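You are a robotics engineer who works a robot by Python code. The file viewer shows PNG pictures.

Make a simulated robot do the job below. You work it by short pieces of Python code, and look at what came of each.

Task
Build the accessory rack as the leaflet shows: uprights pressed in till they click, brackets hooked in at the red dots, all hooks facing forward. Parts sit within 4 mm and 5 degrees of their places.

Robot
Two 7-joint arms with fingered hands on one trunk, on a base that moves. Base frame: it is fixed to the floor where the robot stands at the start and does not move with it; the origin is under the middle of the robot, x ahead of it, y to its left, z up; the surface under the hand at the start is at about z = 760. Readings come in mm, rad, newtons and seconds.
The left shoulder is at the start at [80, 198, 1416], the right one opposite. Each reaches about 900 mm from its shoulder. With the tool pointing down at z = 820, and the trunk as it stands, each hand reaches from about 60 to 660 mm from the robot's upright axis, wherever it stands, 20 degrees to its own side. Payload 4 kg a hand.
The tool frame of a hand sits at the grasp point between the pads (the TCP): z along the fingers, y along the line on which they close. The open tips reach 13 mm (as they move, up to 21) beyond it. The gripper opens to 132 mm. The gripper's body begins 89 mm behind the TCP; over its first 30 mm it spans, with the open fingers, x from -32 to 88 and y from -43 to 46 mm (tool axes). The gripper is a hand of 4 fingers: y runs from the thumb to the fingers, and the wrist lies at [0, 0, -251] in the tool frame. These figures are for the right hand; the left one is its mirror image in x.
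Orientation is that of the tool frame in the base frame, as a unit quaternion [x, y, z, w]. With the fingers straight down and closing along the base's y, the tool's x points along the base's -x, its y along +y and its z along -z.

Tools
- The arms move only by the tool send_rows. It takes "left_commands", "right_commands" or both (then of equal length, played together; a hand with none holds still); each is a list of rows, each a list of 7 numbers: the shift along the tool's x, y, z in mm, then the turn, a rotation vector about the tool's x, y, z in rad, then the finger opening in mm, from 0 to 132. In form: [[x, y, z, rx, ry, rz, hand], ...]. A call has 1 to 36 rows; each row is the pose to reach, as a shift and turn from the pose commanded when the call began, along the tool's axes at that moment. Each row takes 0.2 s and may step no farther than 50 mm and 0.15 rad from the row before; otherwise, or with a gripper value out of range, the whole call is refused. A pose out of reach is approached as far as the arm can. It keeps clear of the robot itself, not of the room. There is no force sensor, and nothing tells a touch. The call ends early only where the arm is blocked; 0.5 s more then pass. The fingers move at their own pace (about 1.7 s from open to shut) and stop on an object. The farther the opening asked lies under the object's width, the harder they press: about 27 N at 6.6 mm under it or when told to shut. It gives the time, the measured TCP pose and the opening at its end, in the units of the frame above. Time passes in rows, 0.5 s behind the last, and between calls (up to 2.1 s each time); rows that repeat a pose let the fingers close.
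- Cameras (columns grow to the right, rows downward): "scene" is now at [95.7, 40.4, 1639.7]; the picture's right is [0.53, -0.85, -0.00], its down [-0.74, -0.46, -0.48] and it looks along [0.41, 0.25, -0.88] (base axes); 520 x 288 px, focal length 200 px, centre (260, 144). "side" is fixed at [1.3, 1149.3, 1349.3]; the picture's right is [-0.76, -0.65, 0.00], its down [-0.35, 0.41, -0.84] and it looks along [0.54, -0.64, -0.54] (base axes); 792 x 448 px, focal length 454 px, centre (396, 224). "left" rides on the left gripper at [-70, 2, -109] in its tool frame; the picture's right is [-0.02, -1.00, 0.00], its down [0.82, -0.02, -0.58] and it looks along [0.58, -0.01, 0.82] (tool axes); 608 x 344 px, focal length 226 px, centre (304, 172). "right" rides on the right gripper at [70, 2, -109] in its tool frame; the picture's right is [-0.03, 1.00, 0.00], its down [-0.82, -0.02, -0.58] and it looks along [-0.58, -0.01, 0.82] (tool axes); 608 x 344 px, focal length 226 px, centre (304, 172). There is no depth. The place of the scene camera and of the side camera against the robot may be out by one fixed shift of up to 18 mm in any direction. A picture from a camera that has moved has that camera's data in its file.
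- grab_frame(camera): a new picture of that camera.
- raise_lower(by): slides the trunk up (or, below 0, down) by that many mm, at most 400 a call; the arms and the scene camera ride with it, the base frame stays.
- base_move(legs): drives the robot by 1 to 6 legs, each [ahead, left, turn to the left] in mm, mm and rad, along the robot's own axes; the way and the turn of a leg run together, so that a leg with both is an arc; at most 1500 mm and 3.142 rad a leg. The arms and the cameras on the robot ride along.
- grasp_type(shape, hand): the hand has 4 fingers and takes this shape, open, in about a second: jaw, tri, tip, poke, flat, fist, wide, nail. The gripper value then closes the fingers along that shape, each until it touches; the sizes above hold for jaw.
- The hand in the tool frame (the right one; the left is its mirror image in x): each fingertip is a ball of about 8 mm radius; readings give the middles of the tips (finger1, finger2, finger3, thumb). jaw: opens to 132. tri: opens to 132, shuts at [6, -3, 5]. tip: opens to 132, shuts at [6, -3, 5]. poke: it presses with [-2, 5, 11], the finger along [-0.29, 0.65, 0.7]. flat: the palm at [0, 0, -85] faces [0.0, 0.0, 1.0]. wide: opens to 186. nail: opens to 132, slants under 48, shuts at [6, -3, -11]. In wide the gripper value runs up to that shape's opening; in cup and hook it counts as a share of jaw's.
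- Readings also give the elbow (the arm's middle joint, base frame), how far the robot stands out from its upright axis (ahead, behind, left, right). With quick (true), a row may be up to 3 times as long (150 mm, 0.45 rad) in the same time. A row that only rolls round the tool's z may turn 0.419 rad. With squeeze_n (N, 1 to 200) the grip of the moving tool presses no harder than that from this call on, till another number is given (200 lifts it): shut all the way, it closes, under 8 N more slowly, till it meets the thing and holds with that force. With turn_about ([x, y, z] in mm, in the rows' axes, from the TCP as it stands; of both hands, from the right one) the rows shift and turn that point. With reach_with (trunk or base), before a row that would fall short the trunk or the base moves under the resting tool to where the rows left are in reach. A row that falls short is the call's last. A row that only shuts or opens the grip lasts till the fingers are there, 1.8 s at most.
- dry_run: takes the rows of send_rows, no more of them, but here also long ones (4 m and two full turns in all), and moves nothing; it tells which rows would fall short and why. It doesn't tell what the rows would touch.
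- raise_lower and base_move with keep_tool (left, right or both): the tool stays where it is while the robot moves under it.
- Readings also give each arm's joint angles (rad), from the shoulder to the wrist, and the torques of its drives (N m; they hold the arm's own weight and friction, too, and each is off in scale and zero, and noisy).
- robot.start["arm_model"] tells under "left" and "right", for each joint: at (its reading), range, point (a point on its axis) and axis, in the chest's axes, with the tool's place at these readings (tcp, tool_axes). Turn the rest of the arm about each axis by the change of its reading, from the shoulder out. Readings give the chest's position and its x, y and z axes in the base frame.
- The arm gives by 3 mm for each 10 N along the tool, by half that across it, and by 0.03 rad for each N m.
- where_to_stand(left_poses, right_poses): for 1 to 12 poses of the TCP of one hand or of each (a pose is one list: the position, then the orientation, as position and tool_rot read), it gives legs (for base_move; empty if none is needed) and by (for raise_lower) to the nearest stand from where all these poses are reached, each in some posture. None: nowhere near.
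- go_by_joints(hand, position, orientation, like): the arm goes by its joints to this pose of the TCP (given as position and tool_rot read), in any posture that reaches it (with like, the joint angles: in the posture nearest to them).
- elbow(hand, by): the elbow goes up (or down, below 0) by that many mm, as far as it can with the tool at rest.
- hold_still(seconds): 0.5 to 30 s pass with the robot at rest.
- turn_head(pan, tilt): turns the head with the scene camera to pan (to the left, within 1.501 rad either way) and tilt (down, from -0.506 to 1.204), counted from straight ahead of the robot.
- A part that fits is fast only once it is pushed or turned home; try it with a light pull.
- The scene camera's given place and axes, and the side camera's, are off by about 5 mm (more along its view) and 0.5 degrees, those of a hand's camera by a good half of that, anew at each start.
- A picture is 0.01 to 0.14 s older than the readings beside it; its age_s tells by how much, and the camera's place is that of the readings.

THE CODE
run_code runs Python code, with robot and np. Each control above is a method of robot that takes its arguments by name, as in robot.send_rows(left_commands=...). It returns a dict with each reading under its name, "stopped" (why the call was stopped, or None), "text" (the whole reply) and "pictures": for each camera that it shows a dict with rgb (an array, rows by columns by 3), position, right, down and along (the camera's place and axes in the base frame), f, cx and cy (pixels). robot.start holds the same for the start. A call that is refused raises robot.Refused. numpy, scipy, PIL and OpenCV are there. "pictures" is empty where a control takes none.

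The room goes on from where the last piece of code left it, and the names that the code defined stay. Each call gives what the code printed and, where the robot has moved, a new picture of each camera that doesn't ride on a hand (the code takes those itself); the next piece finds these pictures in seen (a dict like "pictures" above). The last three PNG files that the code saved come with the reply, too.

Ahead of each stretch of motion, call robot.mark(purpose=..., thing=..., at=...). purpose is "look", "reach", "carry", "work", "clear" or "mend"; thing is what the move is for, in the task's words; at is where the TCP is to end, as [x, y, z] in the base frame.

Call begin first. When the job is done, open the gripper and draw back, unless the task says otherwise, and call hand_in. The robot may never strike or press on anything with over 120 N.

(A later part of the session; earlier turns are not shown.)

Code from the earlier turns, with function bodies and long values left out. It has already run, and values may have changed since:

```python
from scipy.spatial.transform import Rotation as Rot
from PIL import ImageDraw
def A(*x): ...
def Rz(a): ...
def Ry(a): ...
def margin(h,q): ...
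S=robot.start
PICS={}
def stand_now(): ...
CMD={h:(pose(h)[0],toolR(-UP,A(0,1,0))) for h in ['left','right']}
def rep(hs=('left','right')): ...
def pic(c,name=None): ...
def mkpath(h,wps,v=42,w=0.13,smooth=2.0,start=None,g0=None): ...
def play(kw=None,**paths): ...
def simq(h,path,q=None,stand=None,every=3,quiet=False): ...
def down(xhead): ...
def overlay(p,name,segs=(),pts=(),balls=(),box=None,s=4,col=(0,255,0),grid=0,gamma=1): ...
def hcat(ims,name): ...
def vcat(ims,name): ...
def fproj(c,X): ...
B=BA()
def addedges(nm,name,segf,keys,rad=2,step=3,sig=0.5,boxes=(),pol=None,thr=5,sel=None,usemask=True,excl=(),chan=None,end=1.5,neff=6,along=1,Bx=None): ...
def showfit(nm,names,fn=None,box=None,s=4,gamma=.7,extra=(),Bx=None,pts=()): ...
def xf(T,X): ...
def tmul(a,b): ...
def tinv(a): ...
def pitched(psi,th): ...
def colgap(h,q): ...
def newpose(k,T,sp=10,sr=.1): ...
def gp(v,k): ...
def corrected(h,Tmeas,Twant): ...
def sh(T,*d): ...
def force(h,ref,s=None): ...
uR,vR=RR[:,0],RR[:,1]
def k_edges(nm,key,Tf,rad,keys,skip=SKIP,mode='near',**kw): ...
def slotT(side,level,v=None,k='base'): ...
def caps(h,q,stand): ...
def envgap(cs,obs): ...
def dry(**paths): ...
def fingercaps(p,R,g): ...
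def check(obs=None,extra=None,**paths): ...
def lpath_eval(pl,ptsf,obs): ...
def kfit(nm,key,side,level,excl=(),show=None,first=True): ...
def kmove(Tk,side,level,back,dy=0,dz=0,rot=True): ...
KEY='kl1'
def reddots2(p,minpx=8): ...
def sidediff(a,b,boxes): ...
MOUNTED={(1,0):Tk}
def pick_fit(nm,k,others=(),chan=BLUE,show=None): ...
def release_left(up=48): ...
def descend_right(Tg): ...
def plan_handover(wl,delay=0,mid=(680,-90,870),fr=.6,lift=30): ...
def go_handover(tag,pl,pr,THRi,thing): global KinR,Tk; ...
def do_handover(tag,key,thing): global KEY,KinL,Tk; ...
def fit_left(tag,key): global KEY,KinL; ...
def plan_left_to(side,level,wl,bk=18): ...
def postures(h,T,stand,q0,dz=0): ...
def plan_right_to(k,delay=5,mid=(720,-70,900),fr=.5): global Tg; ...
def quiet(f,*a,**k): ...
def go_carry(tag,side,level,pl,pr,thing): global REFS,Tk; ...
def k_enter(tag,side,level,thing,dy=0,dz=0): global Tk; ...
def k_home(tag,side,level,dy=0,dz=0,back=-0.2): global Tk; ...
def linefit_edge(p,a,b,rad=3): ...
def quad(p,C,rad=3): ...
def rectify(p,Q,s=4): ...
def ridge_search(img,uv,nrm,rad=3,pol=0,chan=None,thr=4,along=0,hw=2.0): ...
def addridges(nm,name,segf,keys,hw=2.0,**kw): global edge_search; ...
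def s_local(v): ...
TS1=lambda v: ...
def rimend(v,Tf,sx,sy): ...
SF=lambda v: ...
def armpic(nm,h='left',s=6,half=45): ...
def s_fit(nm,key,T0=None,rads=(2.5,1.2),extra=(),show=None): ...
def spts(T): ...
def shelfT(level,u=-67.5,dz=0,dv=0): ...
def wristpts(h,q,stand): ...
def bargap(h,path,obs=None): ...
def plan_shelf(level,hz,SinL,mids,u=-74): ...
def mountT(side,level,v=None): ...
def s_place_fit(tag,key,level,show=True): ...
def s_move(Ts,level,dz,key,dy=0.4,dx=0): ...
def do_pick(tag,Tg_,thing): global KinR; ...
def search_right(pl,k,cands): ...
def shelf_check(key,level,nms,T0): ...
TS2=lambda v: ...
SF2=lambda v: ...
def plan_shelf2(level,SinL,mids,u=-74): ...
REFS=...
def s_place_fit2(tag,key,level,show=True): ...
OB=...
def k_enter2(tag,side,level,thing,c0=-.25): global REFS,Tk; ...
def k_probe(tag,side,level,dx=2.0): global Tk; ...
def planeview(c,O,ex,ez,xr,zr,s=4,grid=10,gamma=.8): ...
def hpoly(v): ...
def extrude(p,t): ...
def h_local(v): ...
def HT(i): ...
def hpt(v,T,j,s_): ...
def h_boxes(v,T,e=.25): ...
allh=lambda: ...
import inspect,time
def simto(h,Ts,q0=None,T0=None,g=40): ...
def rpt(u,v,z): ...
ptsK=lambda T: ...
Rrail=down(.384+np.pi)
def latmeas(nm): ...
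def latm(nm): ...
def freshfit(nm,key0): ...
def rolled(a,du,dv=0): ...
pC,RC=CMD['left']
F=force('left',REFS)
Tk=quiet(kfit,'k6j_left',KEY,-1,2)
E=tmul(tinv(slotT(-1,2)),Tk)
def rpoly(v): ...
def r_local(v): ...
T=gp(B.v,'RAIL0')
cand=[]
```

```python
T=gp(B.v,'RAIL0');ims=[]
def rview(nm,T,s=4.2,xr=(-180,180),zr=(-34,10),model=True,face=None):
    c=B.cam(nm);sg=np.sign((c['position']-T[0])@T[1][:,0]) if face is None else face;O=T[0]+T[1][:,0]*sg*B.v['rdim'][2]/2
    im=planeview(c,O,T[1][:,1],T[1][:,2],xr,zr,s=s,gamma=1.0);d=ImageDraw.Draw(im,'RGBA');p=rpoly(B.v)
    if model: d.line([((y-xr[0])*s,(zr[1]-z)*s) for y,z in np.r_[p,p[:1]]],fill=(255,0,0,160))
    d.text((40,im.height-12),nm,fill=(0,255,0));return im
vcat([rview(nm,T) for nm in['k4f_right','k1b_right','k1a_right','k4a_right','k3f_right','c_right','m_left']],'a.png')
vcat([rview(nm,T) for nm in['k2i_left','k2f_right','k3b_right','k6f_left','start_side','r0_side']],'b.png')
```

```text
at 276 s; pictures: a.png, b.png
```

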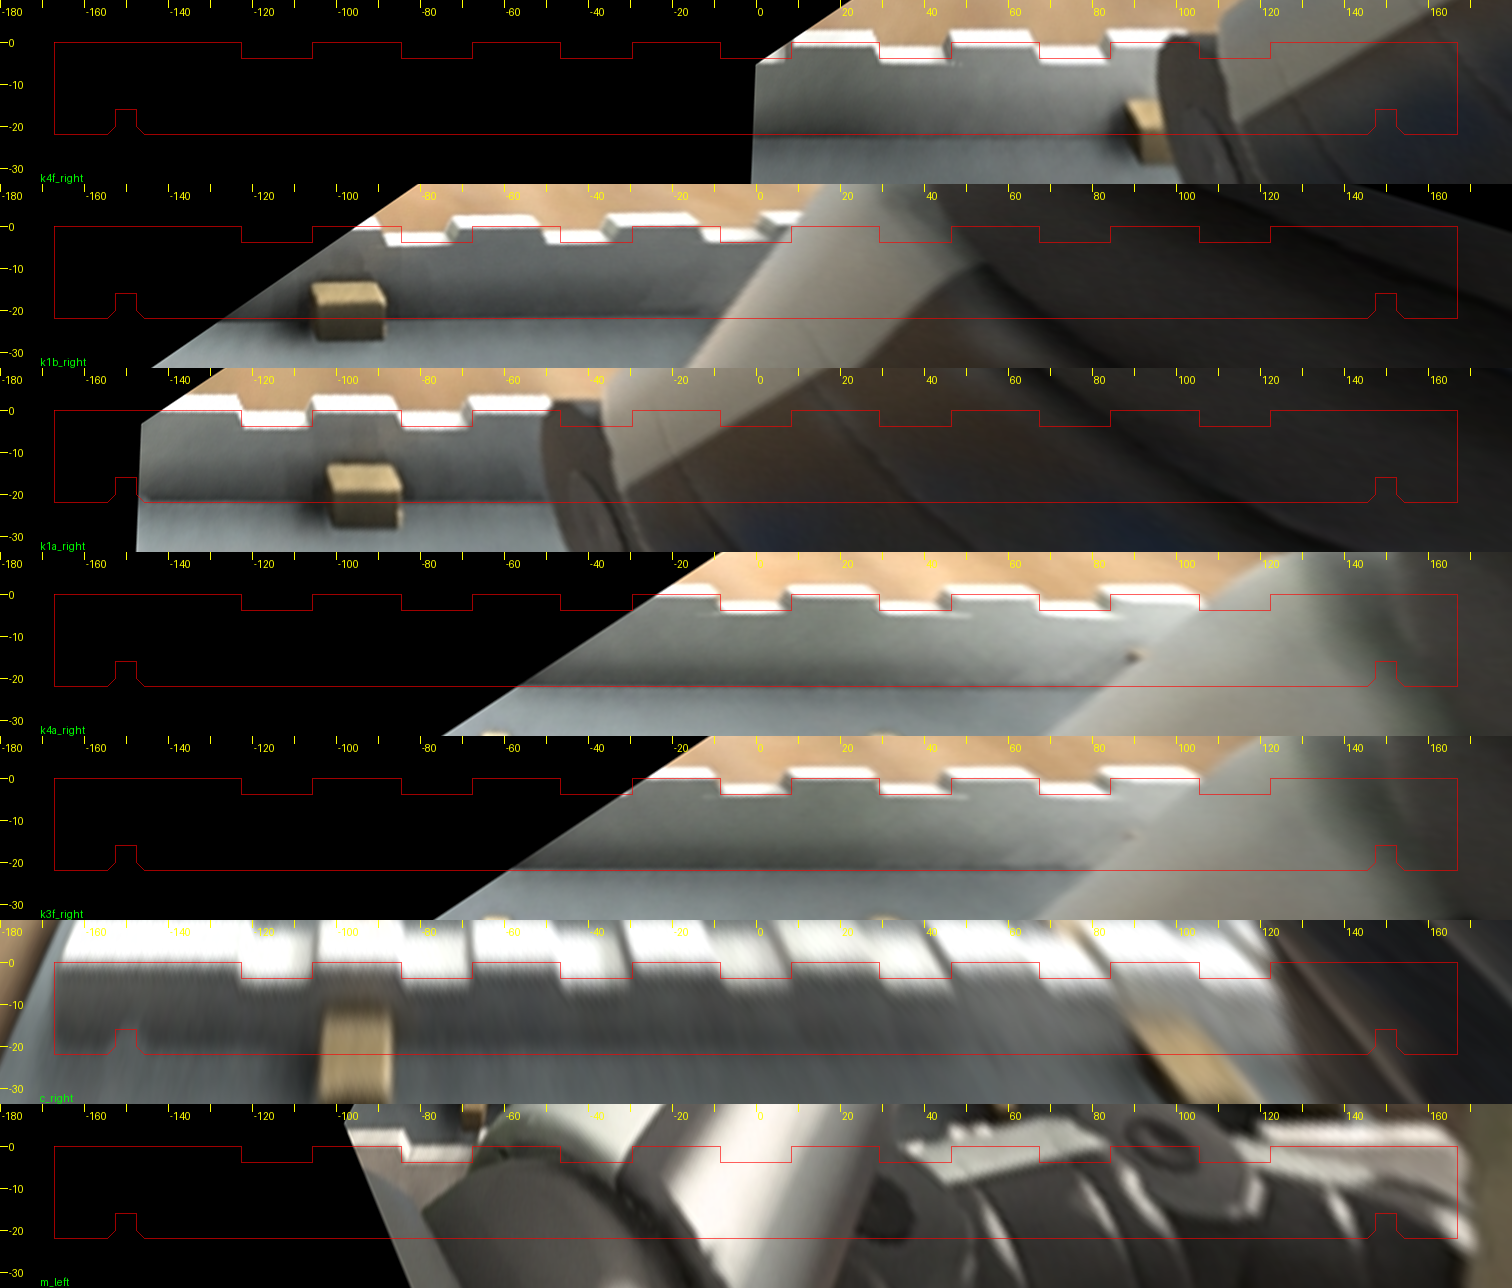

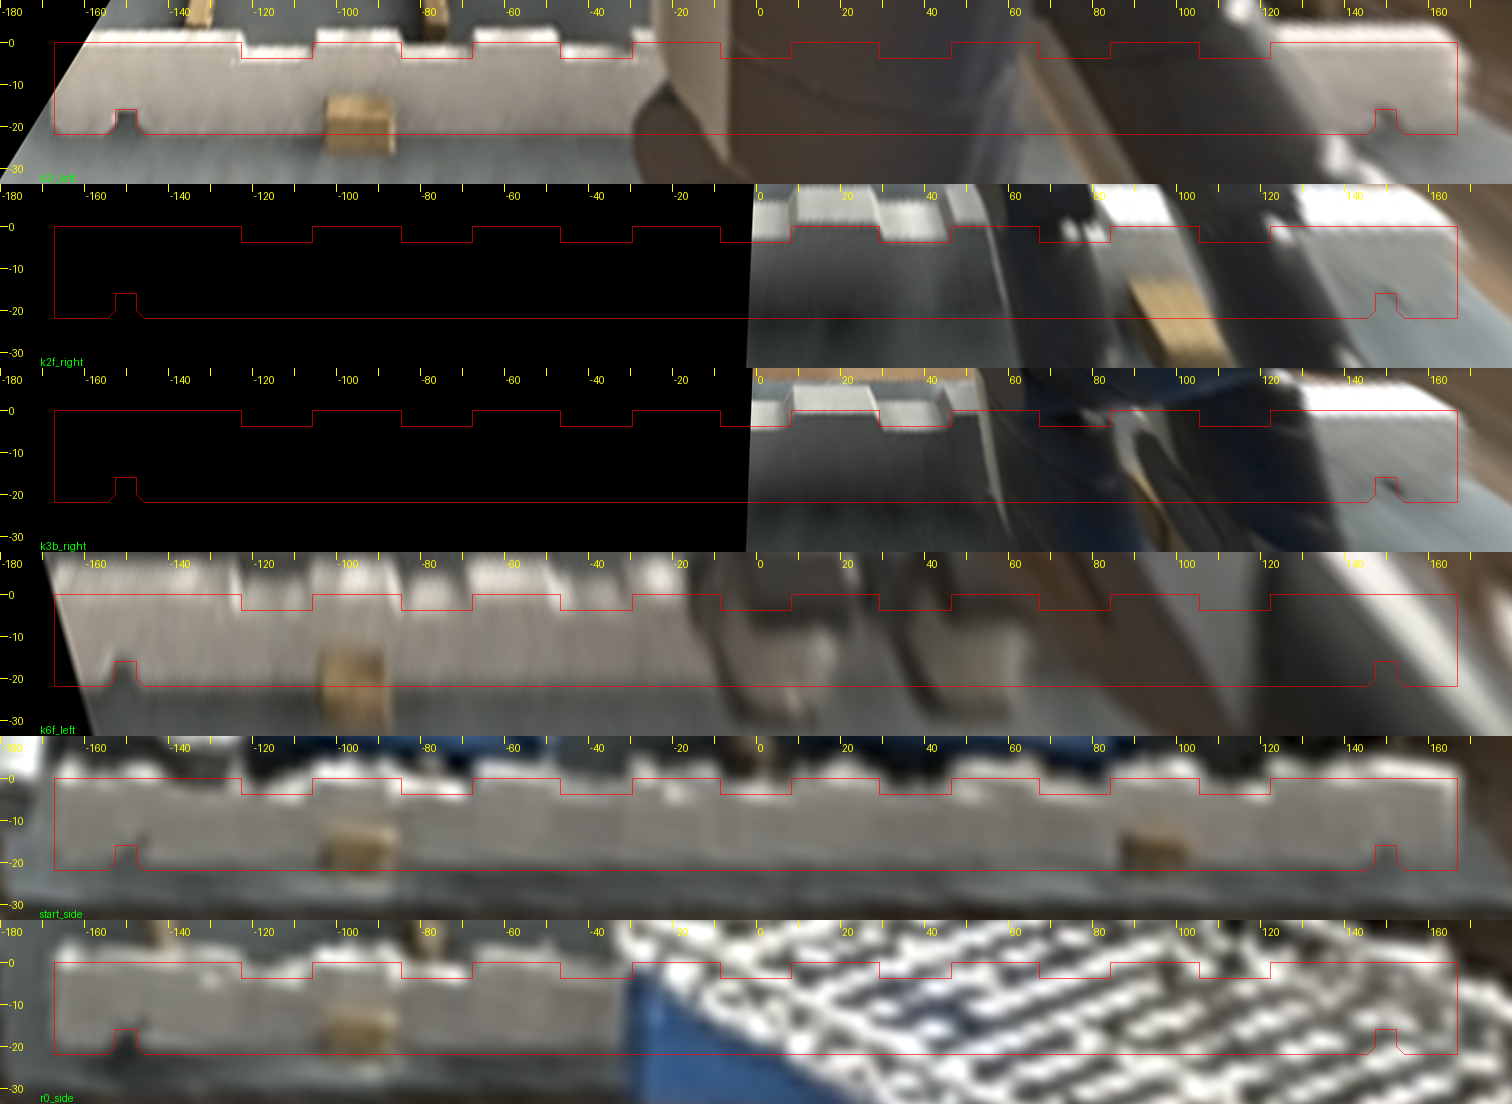

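```python
def r_top(v,sg=1):
    """top-face edges, and cross edges of the notch walls that face a camera on the -sg*Y side"""
    p=rpoly(v)[:30];t=v['rdim'][2]/2;o=[]
    for i in range(0,30,2):
        for x in(t,-t): o.append(((x,*p[i]),(x,*p[i+1])))
    for k in range(7):
        for j in((3,4) if sg>0 else (1,2)): o.append(((t,*p[4*k+j]),(-t,*p[4*k+j])))
    o.append(((t,*p[29 if sg>0 else 0]),(-t,*p[29 if sg>0 else 0])))
    return np.array(o,float)
def xsegs(T,L): return L@T[1].T+T[0]
def r_edges(nm,key,Tf,keys,rad,sg=1,**kw):
    return addedges(nm,key,lambda v:xsegs(Tf(v),r_top(v,sg)),list(keys)+['rdim'],rad=rad,step=2,end=.8,**kw)
for rad in(3,1.5,1.2):
    n=r_edges('r1_right','RAIL0',lambda v:gp(v,'RAIL0'),['RAIL0'],rad);B.solve(free=['RAIL0'],verbose=True,iters=6)
B.pr('RAIL0')
showfit('r1_right',['RAIL0'],'a.png',box=(270,0,340,280),s=5,gamma=1.3)
```

```text
{'RAIL0@r1_right': 0.98}
{'RAIL0@r1_right': 0.44}
{'RAIL0@r1_right': 0.41}
RAIL0 [-0.7404 -0.2895  0.9692 -0.0034 -0.0022 -0.0011] +- [0.0848 0.0521 0.441  0.0136 0.0064 0.0006]
at 276 s; pictures: a.png
```

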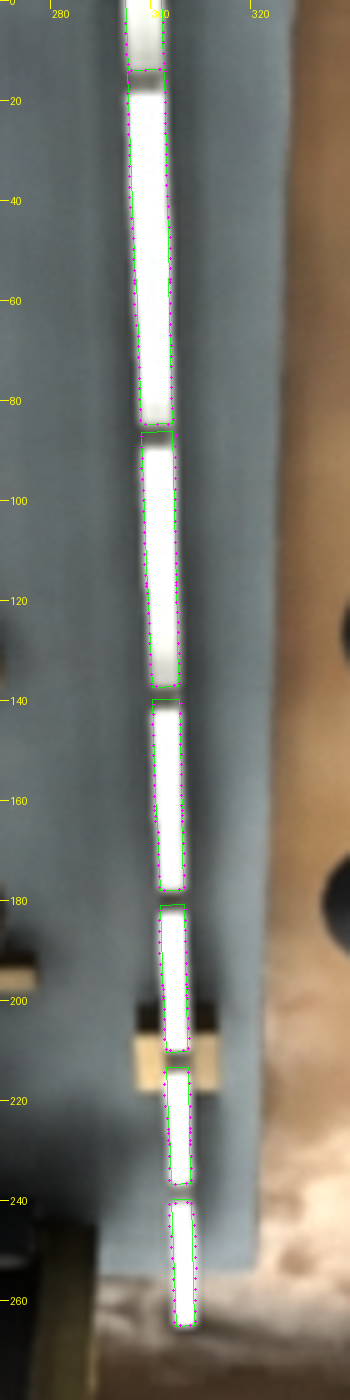

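```python
B.add('rdim',[167,22,4,38,15,4,150,5,6,2],[4,2,.7,.7,2,1.5,2,1,1.5,1.5])
def rpoly(v):
    L,H,t,p,w,d,b,bw,bd,ch=v['rdim'];o=[(-L,0)]
    for i in range(-3,4): o+=[(i*p-w/2-ch,0),(i*p-w/2,-d),(i*p+w/2,-d),(i*p+w/2+ch,0)]
    o+=[(L,0),(L,-H)]
    for s_ in(1,-1):
        q=[(s_*b+bw/2+2,-H),(s_*b+bw/2,-H+2),(s_*b+bw/2,-H+bd),(s_*b-bw/2,-H+bd),(s_*b-bw/2,-H+2),(s_*b-bw/2-2,-H)];o+=q
    o+=[(-L,-H)];return np.array(o,float)
for rad in(2.5,1.5,1.2):
    n=r_edges('r1_right','RAIL0',lambda v:gp(v,'RAIL0'),['RAIL0'],rad);B.solve(free=['RAIL0','rdim'],verbose=False,iters=6)
B.pr('RAIL0','rdim')
showfit('r1_right',['RAIL0'],'a.png',box=(270,0,340,280),s=5,gamma=1.3)
T=gp(B.v,'RAIL0')
vcat([rview(nm,T,s=12,xr=xr,zr=(-26,6)) for nm,xr in[('k4f_right',(-10,110)),('k1a_right',(-160,-40)),('k2i_left',(-165,-45))]],'b.png')
```

```text
RAIL0 [ 0.2258  0.0704  0.241   0.0022 -0.0005 -0.001 ] +- [1.3587 0.5269 2.0387 0.0143 0.0066 0.0005]
rdim [166.7755  22.       4.3092  38.0096  15.0469   3.6452 150.       5.       6.       2.0848] +- [2.34   2.     0.087  0.5082 1.9142 0.3877 2.     1.     1.5    0.15  ]
at 276 s; pictures: a.png, b.png
```

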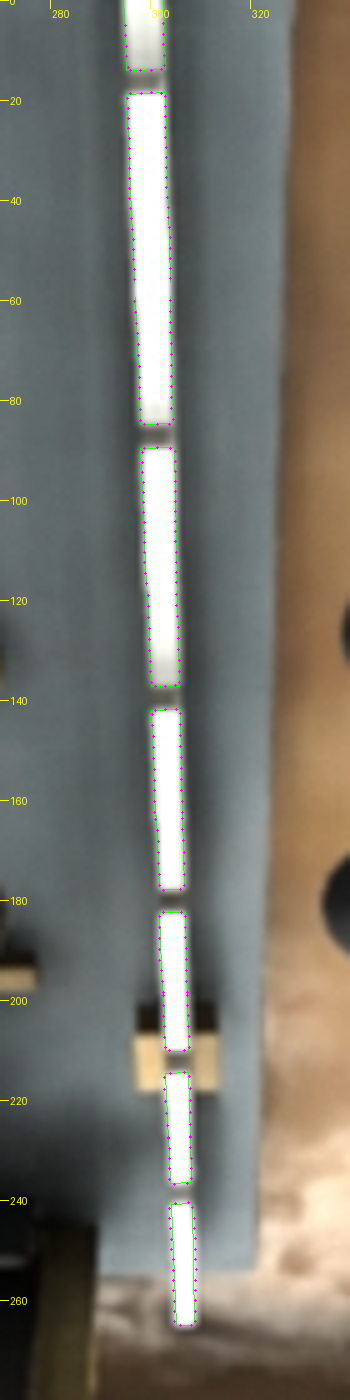

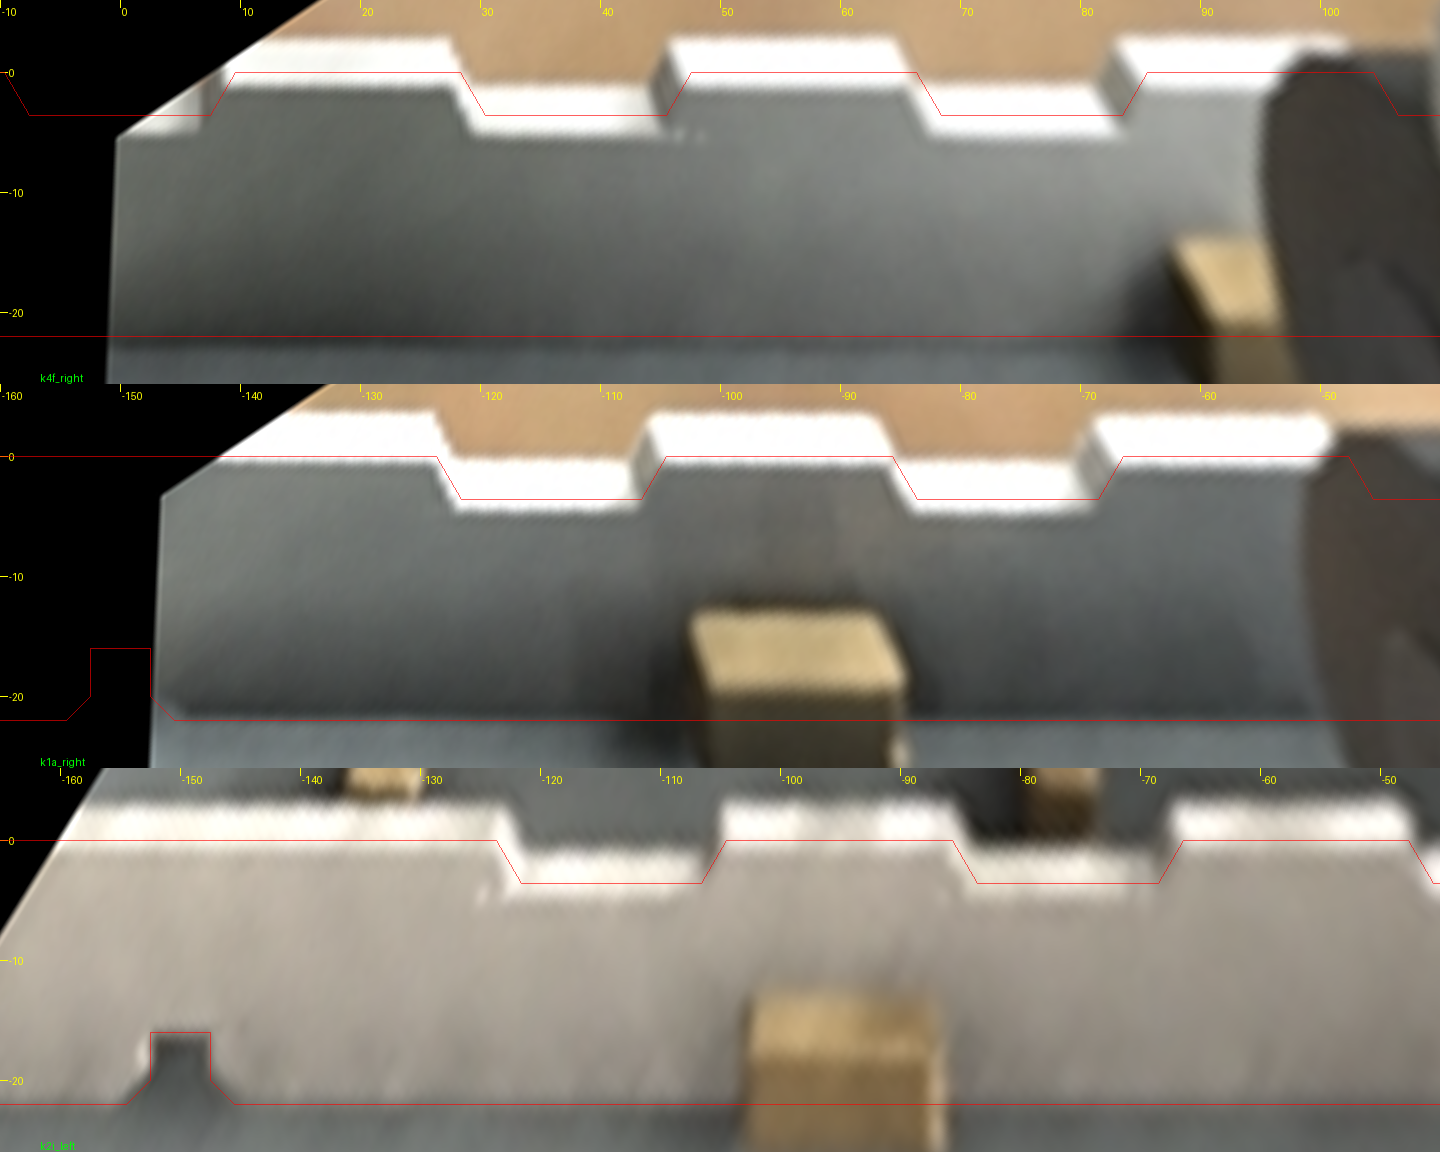

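```python
B.add('rdim',[167,22,4.2,38,15,3.9,150,5,6,2.05],[1,.5,.2,.1,.5,.3,1,1,1,.2])
B.sg['RAIL0'][:]=[3,3,.5,.003,.003,.02];B.mu['RAIL0'][:]=[0,0,-.2,0,0,0]
for rad in(1.5,1.2):
    n=r_edges('r1_right','RAIL0',lambda v:gp(v,'RAIL0'),['RAIL0'],rad);B.solve(free=['RAIL0'],verbose=False,iters=6)
B.pr('RAIL0');TR0=gp(B.v,'RAIL0');print(TR0)
print({k:v for k,v in S.items() if k.startswith('right') and 'joint' not in k})
print(len(OB),[ (np.round(b[0]),b[2],b[3]) for b in OB[3:-3]])
```

```text
RAIL0 [ 0.2596  0.0877  0.3421  0.0003 -0.0006 -0.001 ] +- [0.0746 0.0415 0.2349 0.0028 0.0021 0.0005]
(array([674.96 ,  69.288, 790.342]), array([[ 0.374,  0.928, -0.001],
       [-0.928,  0.374, -0.   ],
       [-0.   ,  0.001,  1.   ]]))
{'right_position': [674.3, 68.6, 833.8], 'right_tool_rot': [-0.191, 0.982, 0.002, 0.0], 'right_gripper_width': 40.1, 'right_shape': 'jaw', 'right_fingertips': [[18.4, 26.9, 4.5], [-17.3, 28.1, 5.0], [-18.0, -26.8, 5.5], [17.5, -27.8, 5.1]], 'right_elbow': [414.3, -87.6, 1145.0]}
10 [(array([703., 356., 768.]), (-136, 146, 268), (0, 154, 334)), (array([703., 356., 768.]), (-135, -170, 0), (0, 170, 215)), (array([850.,  85., 760.]), (-25, -30, 0), (260, 12, 80)), (array([650., 590., 760.]), (0, -3, 0), (430, 3, 300))]
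at 276 s; pictures: none, as the robot has not moved
```

```python
b=OB[3];OB.insert(4,(b[0],b[1],(-136,-154,268),(0,-146,334)))
print(Rot.from_matrix(CMD['left'][1]@pitched(-.195,.265).T).as_rotvec())
rel_=release_left(44);T1=rel_[-1][:2];print(T1[0])
def left_park(wl):
    T0=CMD['left'];Tu=sh(T0,0,0,-44)
    return [(*T0,24)]+mkpath('left',[dict(p=Tu[0],R=Tu[1],g=26,v=22)]+[dict(p=A(*w[:3]),R=pitched(w[3],w[4]),g=w[5]) for w in wl],smooth=1.6,g0=24)
for wl in([(540,400,1150,-.3,.3,70),(440,560,1120,-.75,.42,110)],[(570,400,1150,-.3,.25,70),(500,560,1130,-.7,.3,100),(440,590,1110,-.8,.4,110)],[(590,400,1150,-.3,.2,70),(470,570,1120,-.85,.35,110)],[(560,380,1150,-.4,.25,70),(420,560,1110,-.75,.3,110)]):
    pl=left_park(wl);o=simq('left',pl,quiet=True);Q=[x[0] for x in o]
    print(wl,len(pl));print(' col',[round(colgap('left',q)) for q in Q],'err',round(max(x[1] for x in o),1),'m',round(min(margin('left',q)[4:].min() for q in Q),2),Q[-1].round(2));print(' bar',min(bargap('left',pl)),'fing',[round(envgap(fingercaps(*x),OB[:-3])) for x in pl])
```

```text
[-0.807  0.141  3.017]
[ 568.386  229.847 1124.561]
[(540, 400, 1150, -0.3, 0.3, 70), (440, 560, 1120, -0.75, 0.42, 110)] 33
 col [54, 54, 55, 53, 50, 47, 44, 40, 37, 33, 29, 25, 20, 14, 9, 4, -1, -6, -11, -16, -20, -24, -26, -23, -22, -20, -18, -18, -13, -10, -5, 14, 22] err 19.4 m 0.03 [ 0.99 -0.36  1.63  0.7   1.73 -2.83  1.06]
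 bar 97 fing [6, 7, 7, 10, 10, 10, 11, 13, 15, 18, 23, 29, 36, 44, 53, 63, 68, 71, 74, 77, 81, 85, 89, 93, 99, 103, 99, 86, 67, 66, 81, 103, 112]
[(570, 400, 1150, -0.3, 0.25, 70), (500, 560, 1130, -0.7, 0.3, 100), (440, 590, 1110, -0.8, 0.4, 110)] 35
 col [54, 54, 55, 53, 51, 48, 45, 42, 39, 36, 33, 30, 26, 23, 19, 14, 10, 6, 2, -2, -5, -9, -12, -15, -13, -11, -8, -5, -1, 8, 20, 37, 44, 46, 48] err 7.6 m 0.03 [ 1.   -0.18  1.63  0.45  1.67 -2.83  0.96]
 bar 97 fing [6, 7, 7, 9, 10, 9, 10, 12, 14, 17, 22, 28, 35, 43, 52, 62, 64, 67, 71, 71, 72, 74, 76, 79, 83, 87, 91, 81, 61, 39, 39, 60, 88, 116, 126]
[(590, 400, 1150, -0.3, 0.2, 70), (470, 570, 1120, -0.85, 0.35, 110)] 34
 col [54, 54, 55, 53, 51, 49, 46, 44, 41, 38, 35, 33, 30, 27, 24, 21, 17, 13, 10, 7, 3, 1, -2, -5, -4, 0, 3, 6, 8, 11, 16, 26, 41, 48] err 11.7 m 0.03 [ 0.89 -0.21  1.63  0.53  1.64 -2.83  1.01]
 bar 97 fing [6, 7, 7, 9, 10, 9, 10, 11, 14, 17, 22, 28, 36, 44, 54, 61, 61, 59, 58, 58, 59, 60, 61, 64, 67, 70, 75, 76, 52, 37, 35, 53, 79, 88]
[(560, 380, 1150, -0.4, 0.25, 70), (420, 560, 1110, -0.75, 0.3, 110)] 33
 col [54, 54, 55, 53, 51, 48, 45, 43, 40, 37, 33, 30, 27, 24, 20, 15, 11, 6, 2, -2, -6, -10, -13, -17, -20, -16, -15, -14, -11, -11, -6, 5, 12] err 17.8 m 0.03 [ 0.98 -0.46  1.63  0.84  1.6  -2.83  1.02]
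 bar 97 fing [6, 7, 7, 10, 11, 10, 11, 12, 15, 17, 21, 27, 34, 41, 50, 57, 59, 62, 64, 67, 70, 74, 78, 82, 88, 94, 94, 76, 63, 70, 92, 118, 128]
at 276 s; pictures: none, as the robot has not moved
```

```python
def Lori(psi,th): return Rz(psi)@Ry(-th)@down(0)
print(Rot.from_matrix(CMD['left'][1]@Lori(-.195,.265).T).as_rotvec())
def left_park(wl):
    T0=CMD['left'];Tu=sh(T0,0,0,-44)
    return [(*T0,24)]+mkpath('left',[dict(p=Tu[0],R=Tu[1],g=26,v=22)]+[dict(p=A(*w[:3]),R=Lori(w[3],w[4]),g=w[5]) for w in wl],smooth=1.6,g0=24)
for wl in([(570,400,1145,-.3,.25,70),(500,560,1130,-.7,.3,100),(440,590,1110,-.8,.4,110)],[(590,400,1145,-.3,.2,70),(470,580,1120,-.85,.3,110)],[(590,440,1140,-.4,.15,70),(440,600,1110,-.8,.3,110)],[(560,420,1135,-.4,.1,70),(430,590,1100,-.8,.25,110)],[(540,420,1130,-.4,.05,70),(420,570,1090,-.75,.2,110)]):
    pl=left_park(wl);o=simq('left',pl,quiet=True);Q=[x[0] for x in o]
    print(wl,len(pl));print(' col',[round(colgap('left',q)) for q in Q],'err',round(max(x[1] for x in o),1),'m',round(min(margin('left',q)[4:].min() for q in Q),2),Q[-1].round(2));print(' bar',min(bargap('left',pl)),'fing',[round(envgap(fingercaps(*x),OB[:-3])) for x in pl])
```

```text
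[ 0.015 -0.003 -0.012]
[(570, 400, 1145, -0.3, 0.25, 70), (500, 560, 1130, -0.7, 0.3, 100), (440, 590, 1110, -0.8, 0.4, 110)] 15
 col [54, 54, 55, 50, 34, 12, -9, -7, -1, 8, 20, 36, 44, 46, 48] err 6.7 m 0.03 [ 1.   -0.18  1.63  0.45  1.67 -2.83 -2.19]
 bar 97 fing [6, 7, 7, 4, 14, 45, 79, 88, 59, 37, 38, 59, 88, 116, 126]
[(590, 400, 1145, -0.3, 0.2, 70), (470, 580, 1120, -0.85, 0.3, 110)] 14
 col [54, 54, 55, 49, 33, 14, -3, 3, 9, 13, 20, 31, 47, 53] err 9.9 m 0.03 [ 0.88 -0.18  1.63  0.51  1.58 -2.83 -2.14]
 bar 97 fing [6, 7, 7, 4, 18, 50, 76, 80, 49, 32, 33, 56, 84, 95]
[(590, 440, 1140, -0.4, 0.15, 70), (440, 600, 1110, -0.8, 0.3, 110)] 15
 col [54, 54, 55, 49, 33, 13, -4, 8, 23, 26, 25, 28, 34, 44, 49] err 6.1 m 0.03 [ 0.96 -0.18  1.63  0.49  1.58 -2.83 -2.18]
 bar 97 fing [6, 7, 7, 3, 18, 50, 77, 74, 41, 27, 27, 53, 88, 120, 132]
[(560, 420, 1135, -0.4, 0.1, 70), (430, 590, 1100, -0.8, 0.25, 110)] 15
 col [54, 54, 55, 51, 36, 18, -1, -10, 1, 3, 4, 10, 17, 28, 33] err 12.7 m 0.03 [ 0.95 -0.28  1.63  0.62  1.53 -2.83 -2.19]
 bar 97 fing [6, 7, 7, 4, 10, 41, 70, 89, 62, 40, 43, 65, 94, 122, 133]
[(540, 420, 1130, -0.4, 0.05, 70), (420, 570, 1090, -0.75, 0.2, 110)] 14
 col [54, 54, 55, 49, 34, 14, -6, -15, -7, -6, -2, 2, 5, 10] err 15.6 m 0.03 [ 0.93 -0.44  1.63  0.81  1.48 -2.83 -2.13]
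 bar 97 fing [6, 7, 7, 3, 13, 43, 72, 88, 60, 53, 68, 95, 122, 133]
at 276 s; pictures: none, as the robot has not moved
```

```python
def evalpark(wl,verbose=False):
    pl=left_park(wl);o=simq('left',pl,quiet=True);Q=[x[0] for x in o];st=stand_now()
    col=[round(colgap('left',q)) for q in Q];err=max(x[1] for x in o);m=min(margin('left',q)[4:].min() for q in Q)
    fg=[round(envgap(fingercaps(*x),OB[:-3])) for x in pl];env=min(envgap(caps('left',q,st)[0],OB) for q in Q)
    if verbose: print(wl,len(pl),'\n col',col,'err',round(err,1),'m',round(m,2),Q[-1].round(2),'\n fing',fg,'env',round(env))
    return min(min(col)-12,(m-.1)*150,min(fg[5:])-18,env-25,20-err*10)
def left_park(wl):
    T0=CMD['left'];Tu=sh(T0,0,0,-44)
    return [(*T0,24)]+mkpath('left',[dict(p=Tu[0],R=Tu[1],g=26,v=22),dict(n=.4)]+[dict(p=A(*w[:3]),R=Lori(w[3],w[4]),g=w[5]) for w in wl],smooth=1.4,g0=24)
rng=np.random.default_rng(0);res=[];t0=time.time()
while time.time()-t0<40:
    w1=(rng.uniform(540,630),rng.uniform(330,420),rng.uniform(1060,1135),rng.uniform(-.6,0),rng.uniform(0,.4),40)
    w2=(rng.uniform(500,580),rng.uniform(480,560),rng.uniform(1020,1100),rng.uniform(-.9,-.2),rng.uniform(0,.5),60)
    w3=(rng.uniform(400,460),rng.uniform(560,640),rng.uniform(1000,1080),rng.uniform(-1,-.7),rng.uniform(.3,.7),100)
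    wl=[tuple(round(float(x),2) for x in w) for w in(w1,w2,w3)];res.append((evalpark(wl),wl))
res.sort(key=lambda x:-x[0]);print(len(res))
for s_,wl in res[:5]: print(round(s_,1));evalpark(wl,True)
```

```text
110
-10.4
[(617.51, 331.09, 1074.56, -0.01, 0.23, 40.0), (510.54, 480.38, 1052.72, -0.6, 0.27, 60.0), (440.85, 572.32, 1025.47, -0.98, 0.7, 100.0)] 17 
 col [54, 54, 55, 53, 44, 32, 21, 4, 6, 10, 15, 20, 22, 26, 40, 63, 75] err 0.0 m 0.03 [ 1.08  0.    1.28  0.33  1.84 -2.83 -2.45] 
 fing [6, 7, 7, 7, -7, 10, 37, 64, 66, 50, 36, 41, 55, 68, 84, 100, 107] env 49
-10.4
[(605.32, 380.69, 1065.28, -0.09, 0.17, 40.0), (531.4, 490.82, 1029.06, -0.53, 0.28, 60.0), (431.12, 609.05, 1070.21, -0.85, 0.45, 100.0)] 17 
 col [54, 54, 55, 53, 44, 31, 17, 6, 17, 24, 31, 38, 41, 40, 42, 57, 65] err 0.0 m 0.03 [ 1.05 -0.06  1.41  0.49  1.69 -2.83 -2.29] 
 fing [6, 7, 7, 8, -6, 12, 41, 63, 60, 42, 19, 18, 39, 67, 100, 130, 142] env 49
-10.4
[(618.16, 358.44, 1098.1, -0.24, 0.29, 40.0), (511.8, 502.47, 1078.46, -0.5, 0.45, 60.0), (426.87, 592.53, 1024.52, -0.93, 0.56, 100.0)] 16 
 col [54, 54, 55, 52, 41, 24, 8, 10, 13, 15, 17, 21, 25, 37, 58, 68] err 0.0 m 0.03 [ 1.08 -0.04  1.23  0.53  1.75 -2.83 -2.4 ] 
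 fing [6, 7, 7, 7, 1, 26, 48, 58, 60, 38, 28, 46, 69, 95, 121, 132] env 49
-10.4
[(617.46, 352.24, 1070.59, -0.2, 0.29, 40.0), (513.36, 511.64, 1092.82, -0.51, 0.29, 60.0), (411.65, 602.08, 1041.87, -0.97, 0.69, 100.0)] 18 
 col [54, 54, 55, 53, 43, 27, 13, 9, 14, 17, 19, 21, 22, 24, 35, 54, 81, 92] err 0.0 m 0.03 [ 1.15  0.13  1.3   0.15  1.8  -2.83 -2.53] 
 fing [6, 7, 7, 8, -5, 13, 42, 58, 67, 45, 24, 32, 53, 74, 97, 119, 140, 148] env 49
-10.5
[(615.32, 398.18, 1111.85, -0.05, 0.33, 40.0), (514.33, 539.86, 1026.93, -0.6, 0.2, 60.0), (412.13, 635.03, 1007.58, -1.0, 0.43, 100.0)] 18 
 col [54, 54, 55, 53, 43, 27, 10, 2, 17, 26, 33, 43, 55, 63, 67, 74, 89, 97] err 0.0 m 0.03 [ 1.08  0.14  0.95  0.69  1.62 -2.83 -2.5 ] 
 fing [6, 7, 7, 8, 2, 25, 56, 54, 62, 36, 9, 10, 32, 62, 95, 123, 150, 161] env 49
at 276 s; pictures: none, as the robot has not moved
```

```python
def left_park(wl):
    T0=CMD['left'];Tu=sh(T0,0,0,-46)
    return [(*T0,24)]+mkpath('left',[dict(p=Tu[0],R=Tu[1],g=26,v=24),dict(n=.5)]+[dict(p=A(*w[:3]),R=Lori(w[3],w[4]),g=w[5],v=44) for w in wl],smooth=1.3,g0=24)
for wl in([(612,335,1120,-.15,.28,30),(590,420,1095,-.35,.3,40),(510,510,1065,-.6,.38,70),(430,590,1030,-.95,.62,100)],
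          [(615,350,1122,-.15,.3,30),(520,500,1075,-.55,.35,60),(430,590,1030,-.95,.62,100)],
          [(620,360,1120,-.15,.25,30),(515,505,1065,-.55,.3,60),(430,590,1030,-.95,.62,100)],
          [(620,370,1120,-.15,.22,30),(515,505,1075,-.55,.25,60),(430,590,1030,-.95,.62,100)]):
    evalpark(wl,True);pl=left_park(wl);print(' bar',min(bargap('left',pl)));dry(left=pl)
```

```text
[(612, 335, 1120, -0.15, 0.28, 30), (590, 420, 1095, -0.35, 0.3, 40), (510, 510, 1065, -0.6, 0.38, 70), (430, 590, 1030, -0.95, 0.62, 100)] 16 
 col [54, 54, 54, 53, 41, 25, 8, 8, 20, 25, 27, 29, 30, 41, 63, 74] err 0.0 m 0.03 [ 1.09  0.    1.27  0.4   1.79 -2.83 -2.43] 
 fing [6, 7, 7, 10, 7, 35, 51, 65, 51, 28, 19, 40, 65, 91, 117, 127] env 49
 bar 97
dry 16 rows: every row is in reach
[(615, 350, 1122, -0.15, 0.3, 30), (520, 500, 1075, -0.55, 0.35, 60), (430, 590, 1030, -0.95, 0.62, 100)] 16 
 col [54, 54, 54, 53, 40, 24, 7, 3, 10, 16, 24, 27, 29, 41, 63, 74] err 0.0 m 0.03 [ 1.09  0.    1.27  0.4   1.79 -2.83 -2.43] 
 fing [6, 7, 7, 10, 8, 36, 50, 68, 62, 36, 24, 43, 67, 91, 117, 127] env 49
 bar 97
dry 16 rows: every row is in reach
[(620, 360, 1120, -0.15, 0.25, 30), (515, 505, 1065, -0.55, 0.3, 60), (430, 590, 1030, -0.95, 0.62, 100)] 17 
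 col [54, 54, 55, 53, 42, 27, 12, 7, 12, 16, 22, 29, 30, 32, 44, 64, 74] err 0.0 m 0.03 [ 1.09  0.    1.27  0.4   1.79 -2.83 -2.43] 
 fing [6, 7, 7, 10, 6, 33, 47, 55, 68, 44, 23, 33, 54, 74, 97, 118, 127] env 49
 bar 97
dry 17 rows: every row is in reach
[(620, 370, 1120, -0.15, 0.22, 30), (515, 505, 1075, -0.55, 0.25, 60), (430, 590, 1030, -0.95, 0.62, 100)] 17 
 col [54, 54, 55, 53, 41, 26, 11, 11, 14, 18, 22, 25, 27, 31, 44, 64, 74] err 0.0 m 0.03 [ 1.09  0.    1.27  0.4   1.79 -2.83 -2.43] 
 fing [6, 7, 7, 10, 7, 34, 49, 54, 65, 41, 21, 37, 57, 76, 98, 119, 127] env 49
 bar 97
dry 17 rows: every row is in reach
at 276 s; pictures: scene, side
```

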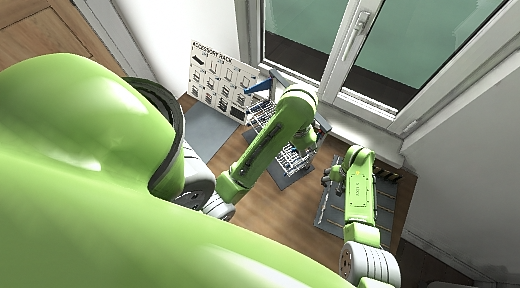

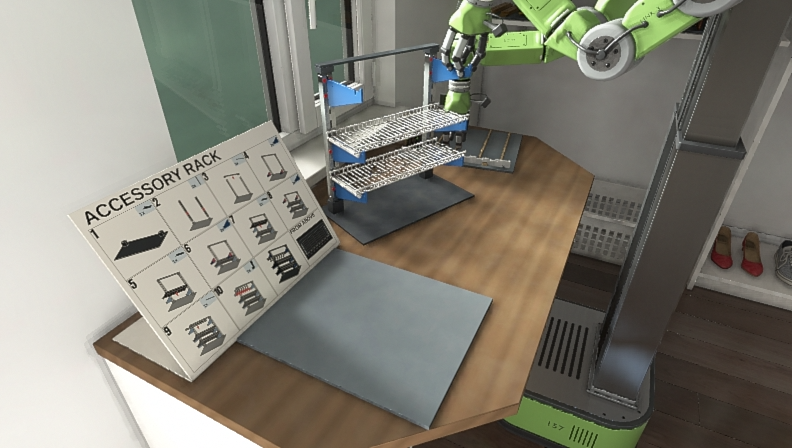

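```python
RinR=(A(0,0,-4.5),np.array([[0,-1,0],[-1,0,0],[0,0,-1.]]))   # rail frame in the right tool frame
Tg=tmul(TR0,tinv(RinR));print(Tg,Rrail)
Tcmd=corrected('right',B.tool('r1_right'),Tg);print(Tcmd[0],Rot.from_matrix(Tcmd[1]@CMD['right'][1].T).as_rotvec())
```

```text
(array([674.962,  69.289, 785.842]), array([[-0.928, -0.374,  0.001],
       [-0.374,  0.928,  0.   ],
       [-0.001,  0.   , -1.   ]])) [[-0.927 -0.375 -0.   ]
 [-0.375  0.927 -0.   ]
 [ 0.     0.    -1.   ]]
[674.838  69.958 786.394] [-0.004 -0.002 -0.001]
at 276 s; pictures: none, as the robot has not moved
```

```python
pl=release_left(50)
pr=[(*CMD['right'],40)]+mkpath('right',[dict(p=Tcmd[0],R=Tcmd[1],g=22,v=22)],smooth=1.2)
print(len(pl),len(pr));o=check(OB,left=pl,right=pr)
if o['ok']:
    robot.mark(purpose='reach',thing='rail',at=Tcmd[0].tolist())
    r=play(left=pl,right=pr);rep()
    pic('left','r2_left');pic('right','r2_right');B.usepic('r2_left');B.usepic('r2_right')
    newpose('RAILb',TR0,3,.01)
    for rad in(3,1.5,1.2):
        n=r_edges('r2_right','RAILb',lambda v:gp(v,'RAILb'),['RAILb'],rad);B.solve(free=['RAILb'],verbose=False,iters=6)
    B.pr('RAILb');E=tmul(tinv(B.tool('r2_right')),gp(B.v,'RAILb'));print(E[0],Rot.from_matrix(E[1]@RinR[1].T).as_rotvec())
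    showfit('r2_right',['RAILb'],'a.png',box=(200,0,420,320),s=4,gamma=1)
    overlay(B.cam('r2_left'),'b.png',s=2.2,gamma=.8)
```

```text
5 5
{'arms': (88, 0), 'left': {'col': 54, 'env': 49, 'fing': (6, 0), 'm': 0.18, 'q6': 2.52, 'q': [-0.26, -0.84, 1.54, 1.56, 1.17, -2.68, -0.61]}, 'right': {'col': 60, 'env': 68, 'fing': (56, 0), 'm': 0.21, 'q6': 1.62, 'q': [-0.3, -0.08, 0.7, 0.73, 2.65, 1.62, 1.25]}}
dry 5 rows: every row is in reach
left at [ 566.1  229.3 1129.6] off [-0.7 -0.8 -0.8] rot off [-0.001 -0.001 -0.001] w 26.1 q [-0.26 -0.85  1.55  1.57  1.16 -2.67 -0.62]
right at [675.2  69.9 786.7] off [ 0.4 -0.1  0.3] rot off [-0.002  0.001  0.001] w 20.1 q [-0.3  -0.08  0.7   0.74  2.65  1.62  1.25]
t 278.2 stand [ 204.5     33.1      0.245 1421.2  ]
RAILb [-0.7287 -0.1644 -0.5437 -0.0017 -0.     -0.0016] +- [0.0505 0.0325 0.1566 0.0074 0.0034 0.0005]
[ 1.301 -0.179 -3.147] [-0.003 -0.     0.002]
at 278 s; pictures: scene, side, a.png, b.png
```

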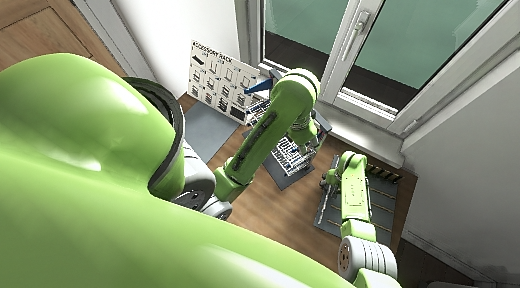

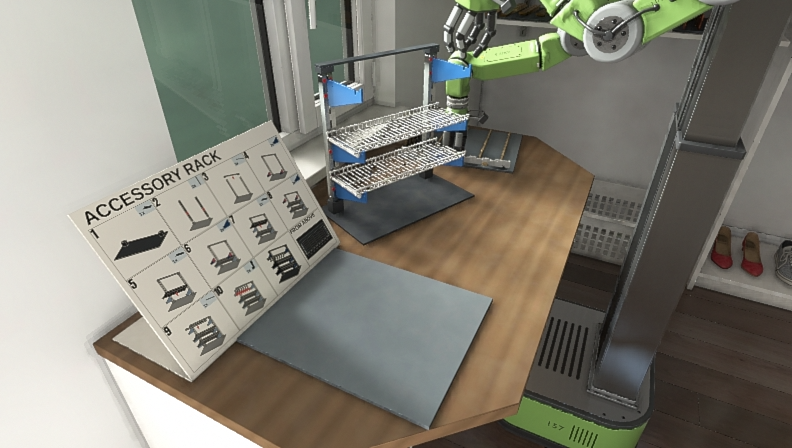

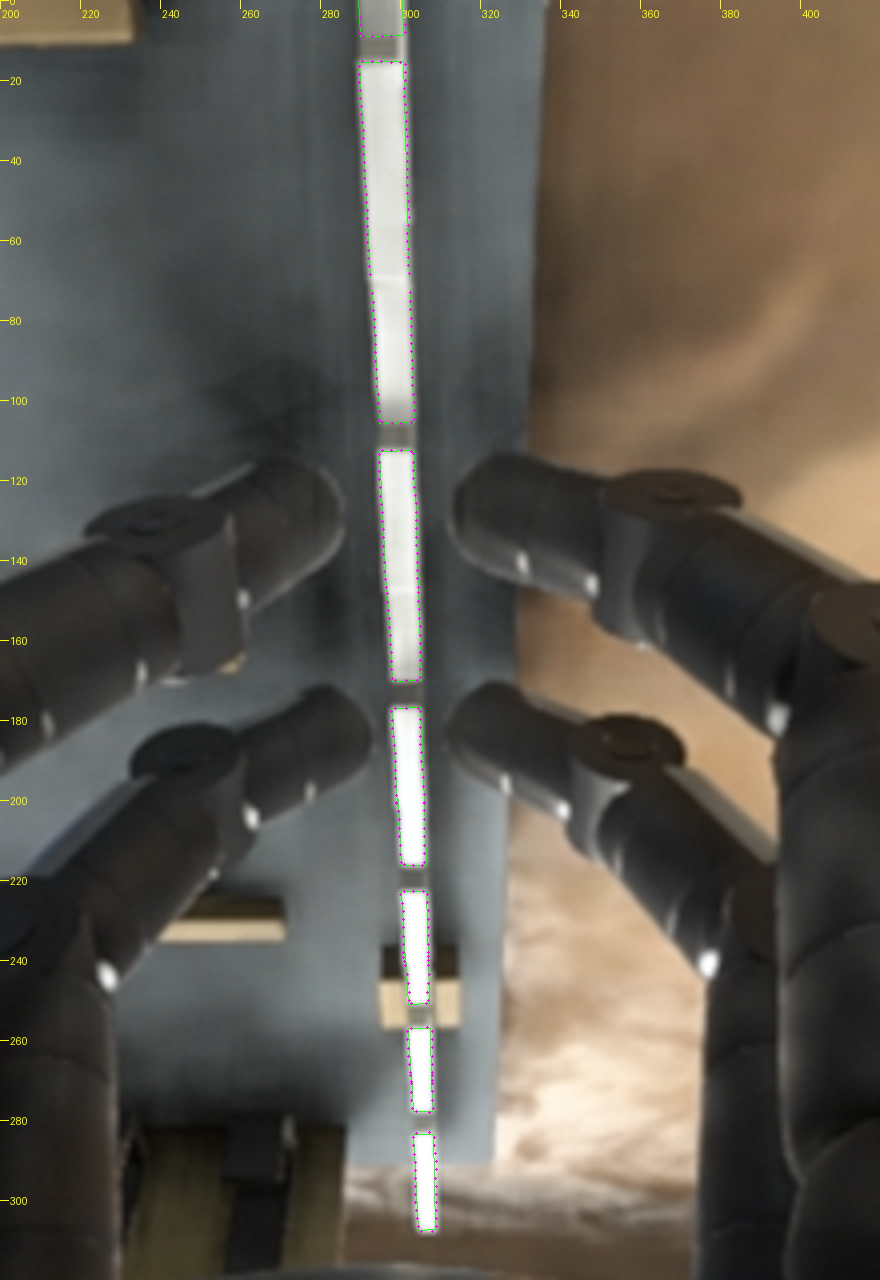

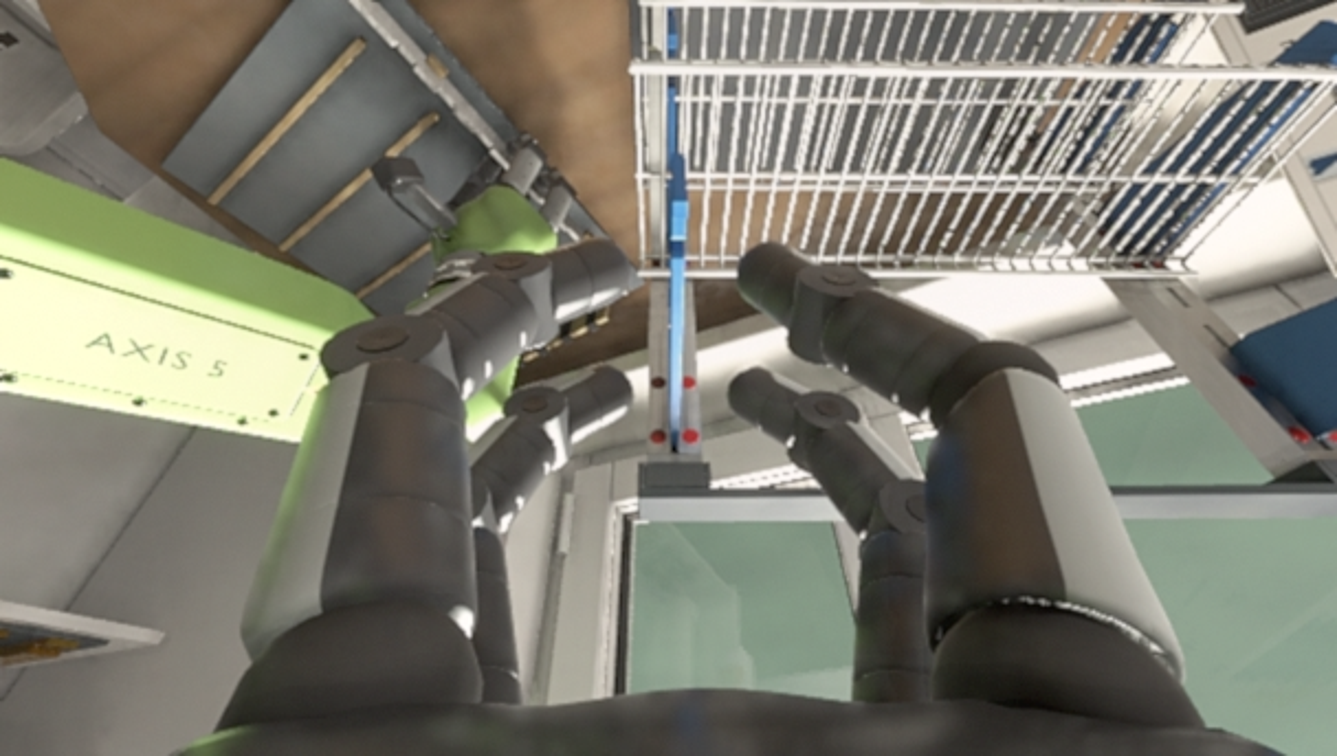

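```python
def left_away(wl): return mkpath('left',[dict(p=A(*w[:3]),R=Lori(w[3],w[4]),g=w[5],v=44) for w in wl],smooth=1.5)
pl=left_away([(620,370,1122,-.15,.22,30),(515,505,1075,-.55,.25,60),(430,590,1030,-.95,.62,100)])
pr=[(*CMD['right'],g) for g in(12,4,0)]
Q=[x[0] for x in simq('left',pl,quiet=True)];print([round(colgap('left',q)) for q in Q],[round(envgap(fingercaps(*x),OB[:-3])) for x in pl],min(bargap('left',pl)))
o=check(OB,left=pl,right=pr)
if o['ok'] and o['left']['col']>=8:
    robot.mark(purpose='clear',thing='right top bracket',at=pl[-1][0].tolist())
    r=play(left=pl,right=pr,kw=dict(squeeze_n=30));rep()
    pic('left','r3_left');pic('right','r3_right');pic('side','r3_side');B.usepic('r3_left');B.usepic('r3_right')
    newpose('rin',E,2,.02)
    for rad in(3,1.5,1.2):
        n=r_edges('r3_right','rin',lambda v:tmul(B.tool('r3_right',v),gp(v,'rin')),['rin'],rad);B.solve(free=['rin'],verbose=False,iters=6)
    B.pr('rin');E=gp(B.v,'rin');print(E[0],Rot.from_matrix(E[1]@RinR[1].T).as_rotvec(),S['right_fingertips'])
    showfit('r3_right',['rin'],'a.png',box=(200,0,420,320),s=4,gamma=1)
    overlay(B.cam('r3_left'),'b.png',s=2.2,gamma=.8)
```

```text
[49, 35, 21, 8, 11, 15, 19, 23, 25, 28, 33, 46, 65, 74] [9, 21, 47, 49, 62, 56, 32, 22, 41, 61, 81, 100, 120, 127] 119
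{'arms': (130, 0), 'left': {'col': 8, 'env': 90, 'fing': (9, 0), 'm': 0.03, 'q6': 2.67, 'q': [1.09, 0.0, 1.27, 0.41, 1.79, -2.83, -2.43]}, 'right': {'col': 66, 'env': 68, 'fing': (63, 0), 'm': 0.21, 'q6': 1.62, 'q': [-0.3, -0.08, 0.69, 0.74, 2.65, 1.62, 1.25]}}
dry 14 rows: every row is in reach
left at [ 428.7  589.5 1029.2] off [-1.3 -0.5 -0.8] rot off [ 0.002 -0.002  0.002] w 98.4 q [ 1.09 -0.01  1.24  0.46  1.84 -2.88 -2.38]
right at [674.4  70.1 787.1] off [-0.4  0.1  0.7] rot off [-0.002  0.001  0.001] w 0.0 q [-0.3  -0.07  0.69  0.74  2.66  1.61  1.25]
t 281.7 stand [ 204.5     35.7      0.245 1424.8  ]
rin [ 0.327   0.4509 -0.6739  0.0065 -0.002   0.0045] +- [0.0526 0.0383 0.2203 0.0117 0.0023 0.0005]
[ 1.628  0.272 -3.821] [ 0.003 -0.002  0.006] [[18.1, 6.8, 5.4], [-18.5, 7.4, 5.2], [-17.6, -5.6, 4.9], [18.3, -5.8, 5.5]]
at 282 s; pictures: scene, side, a.png, b.png
```

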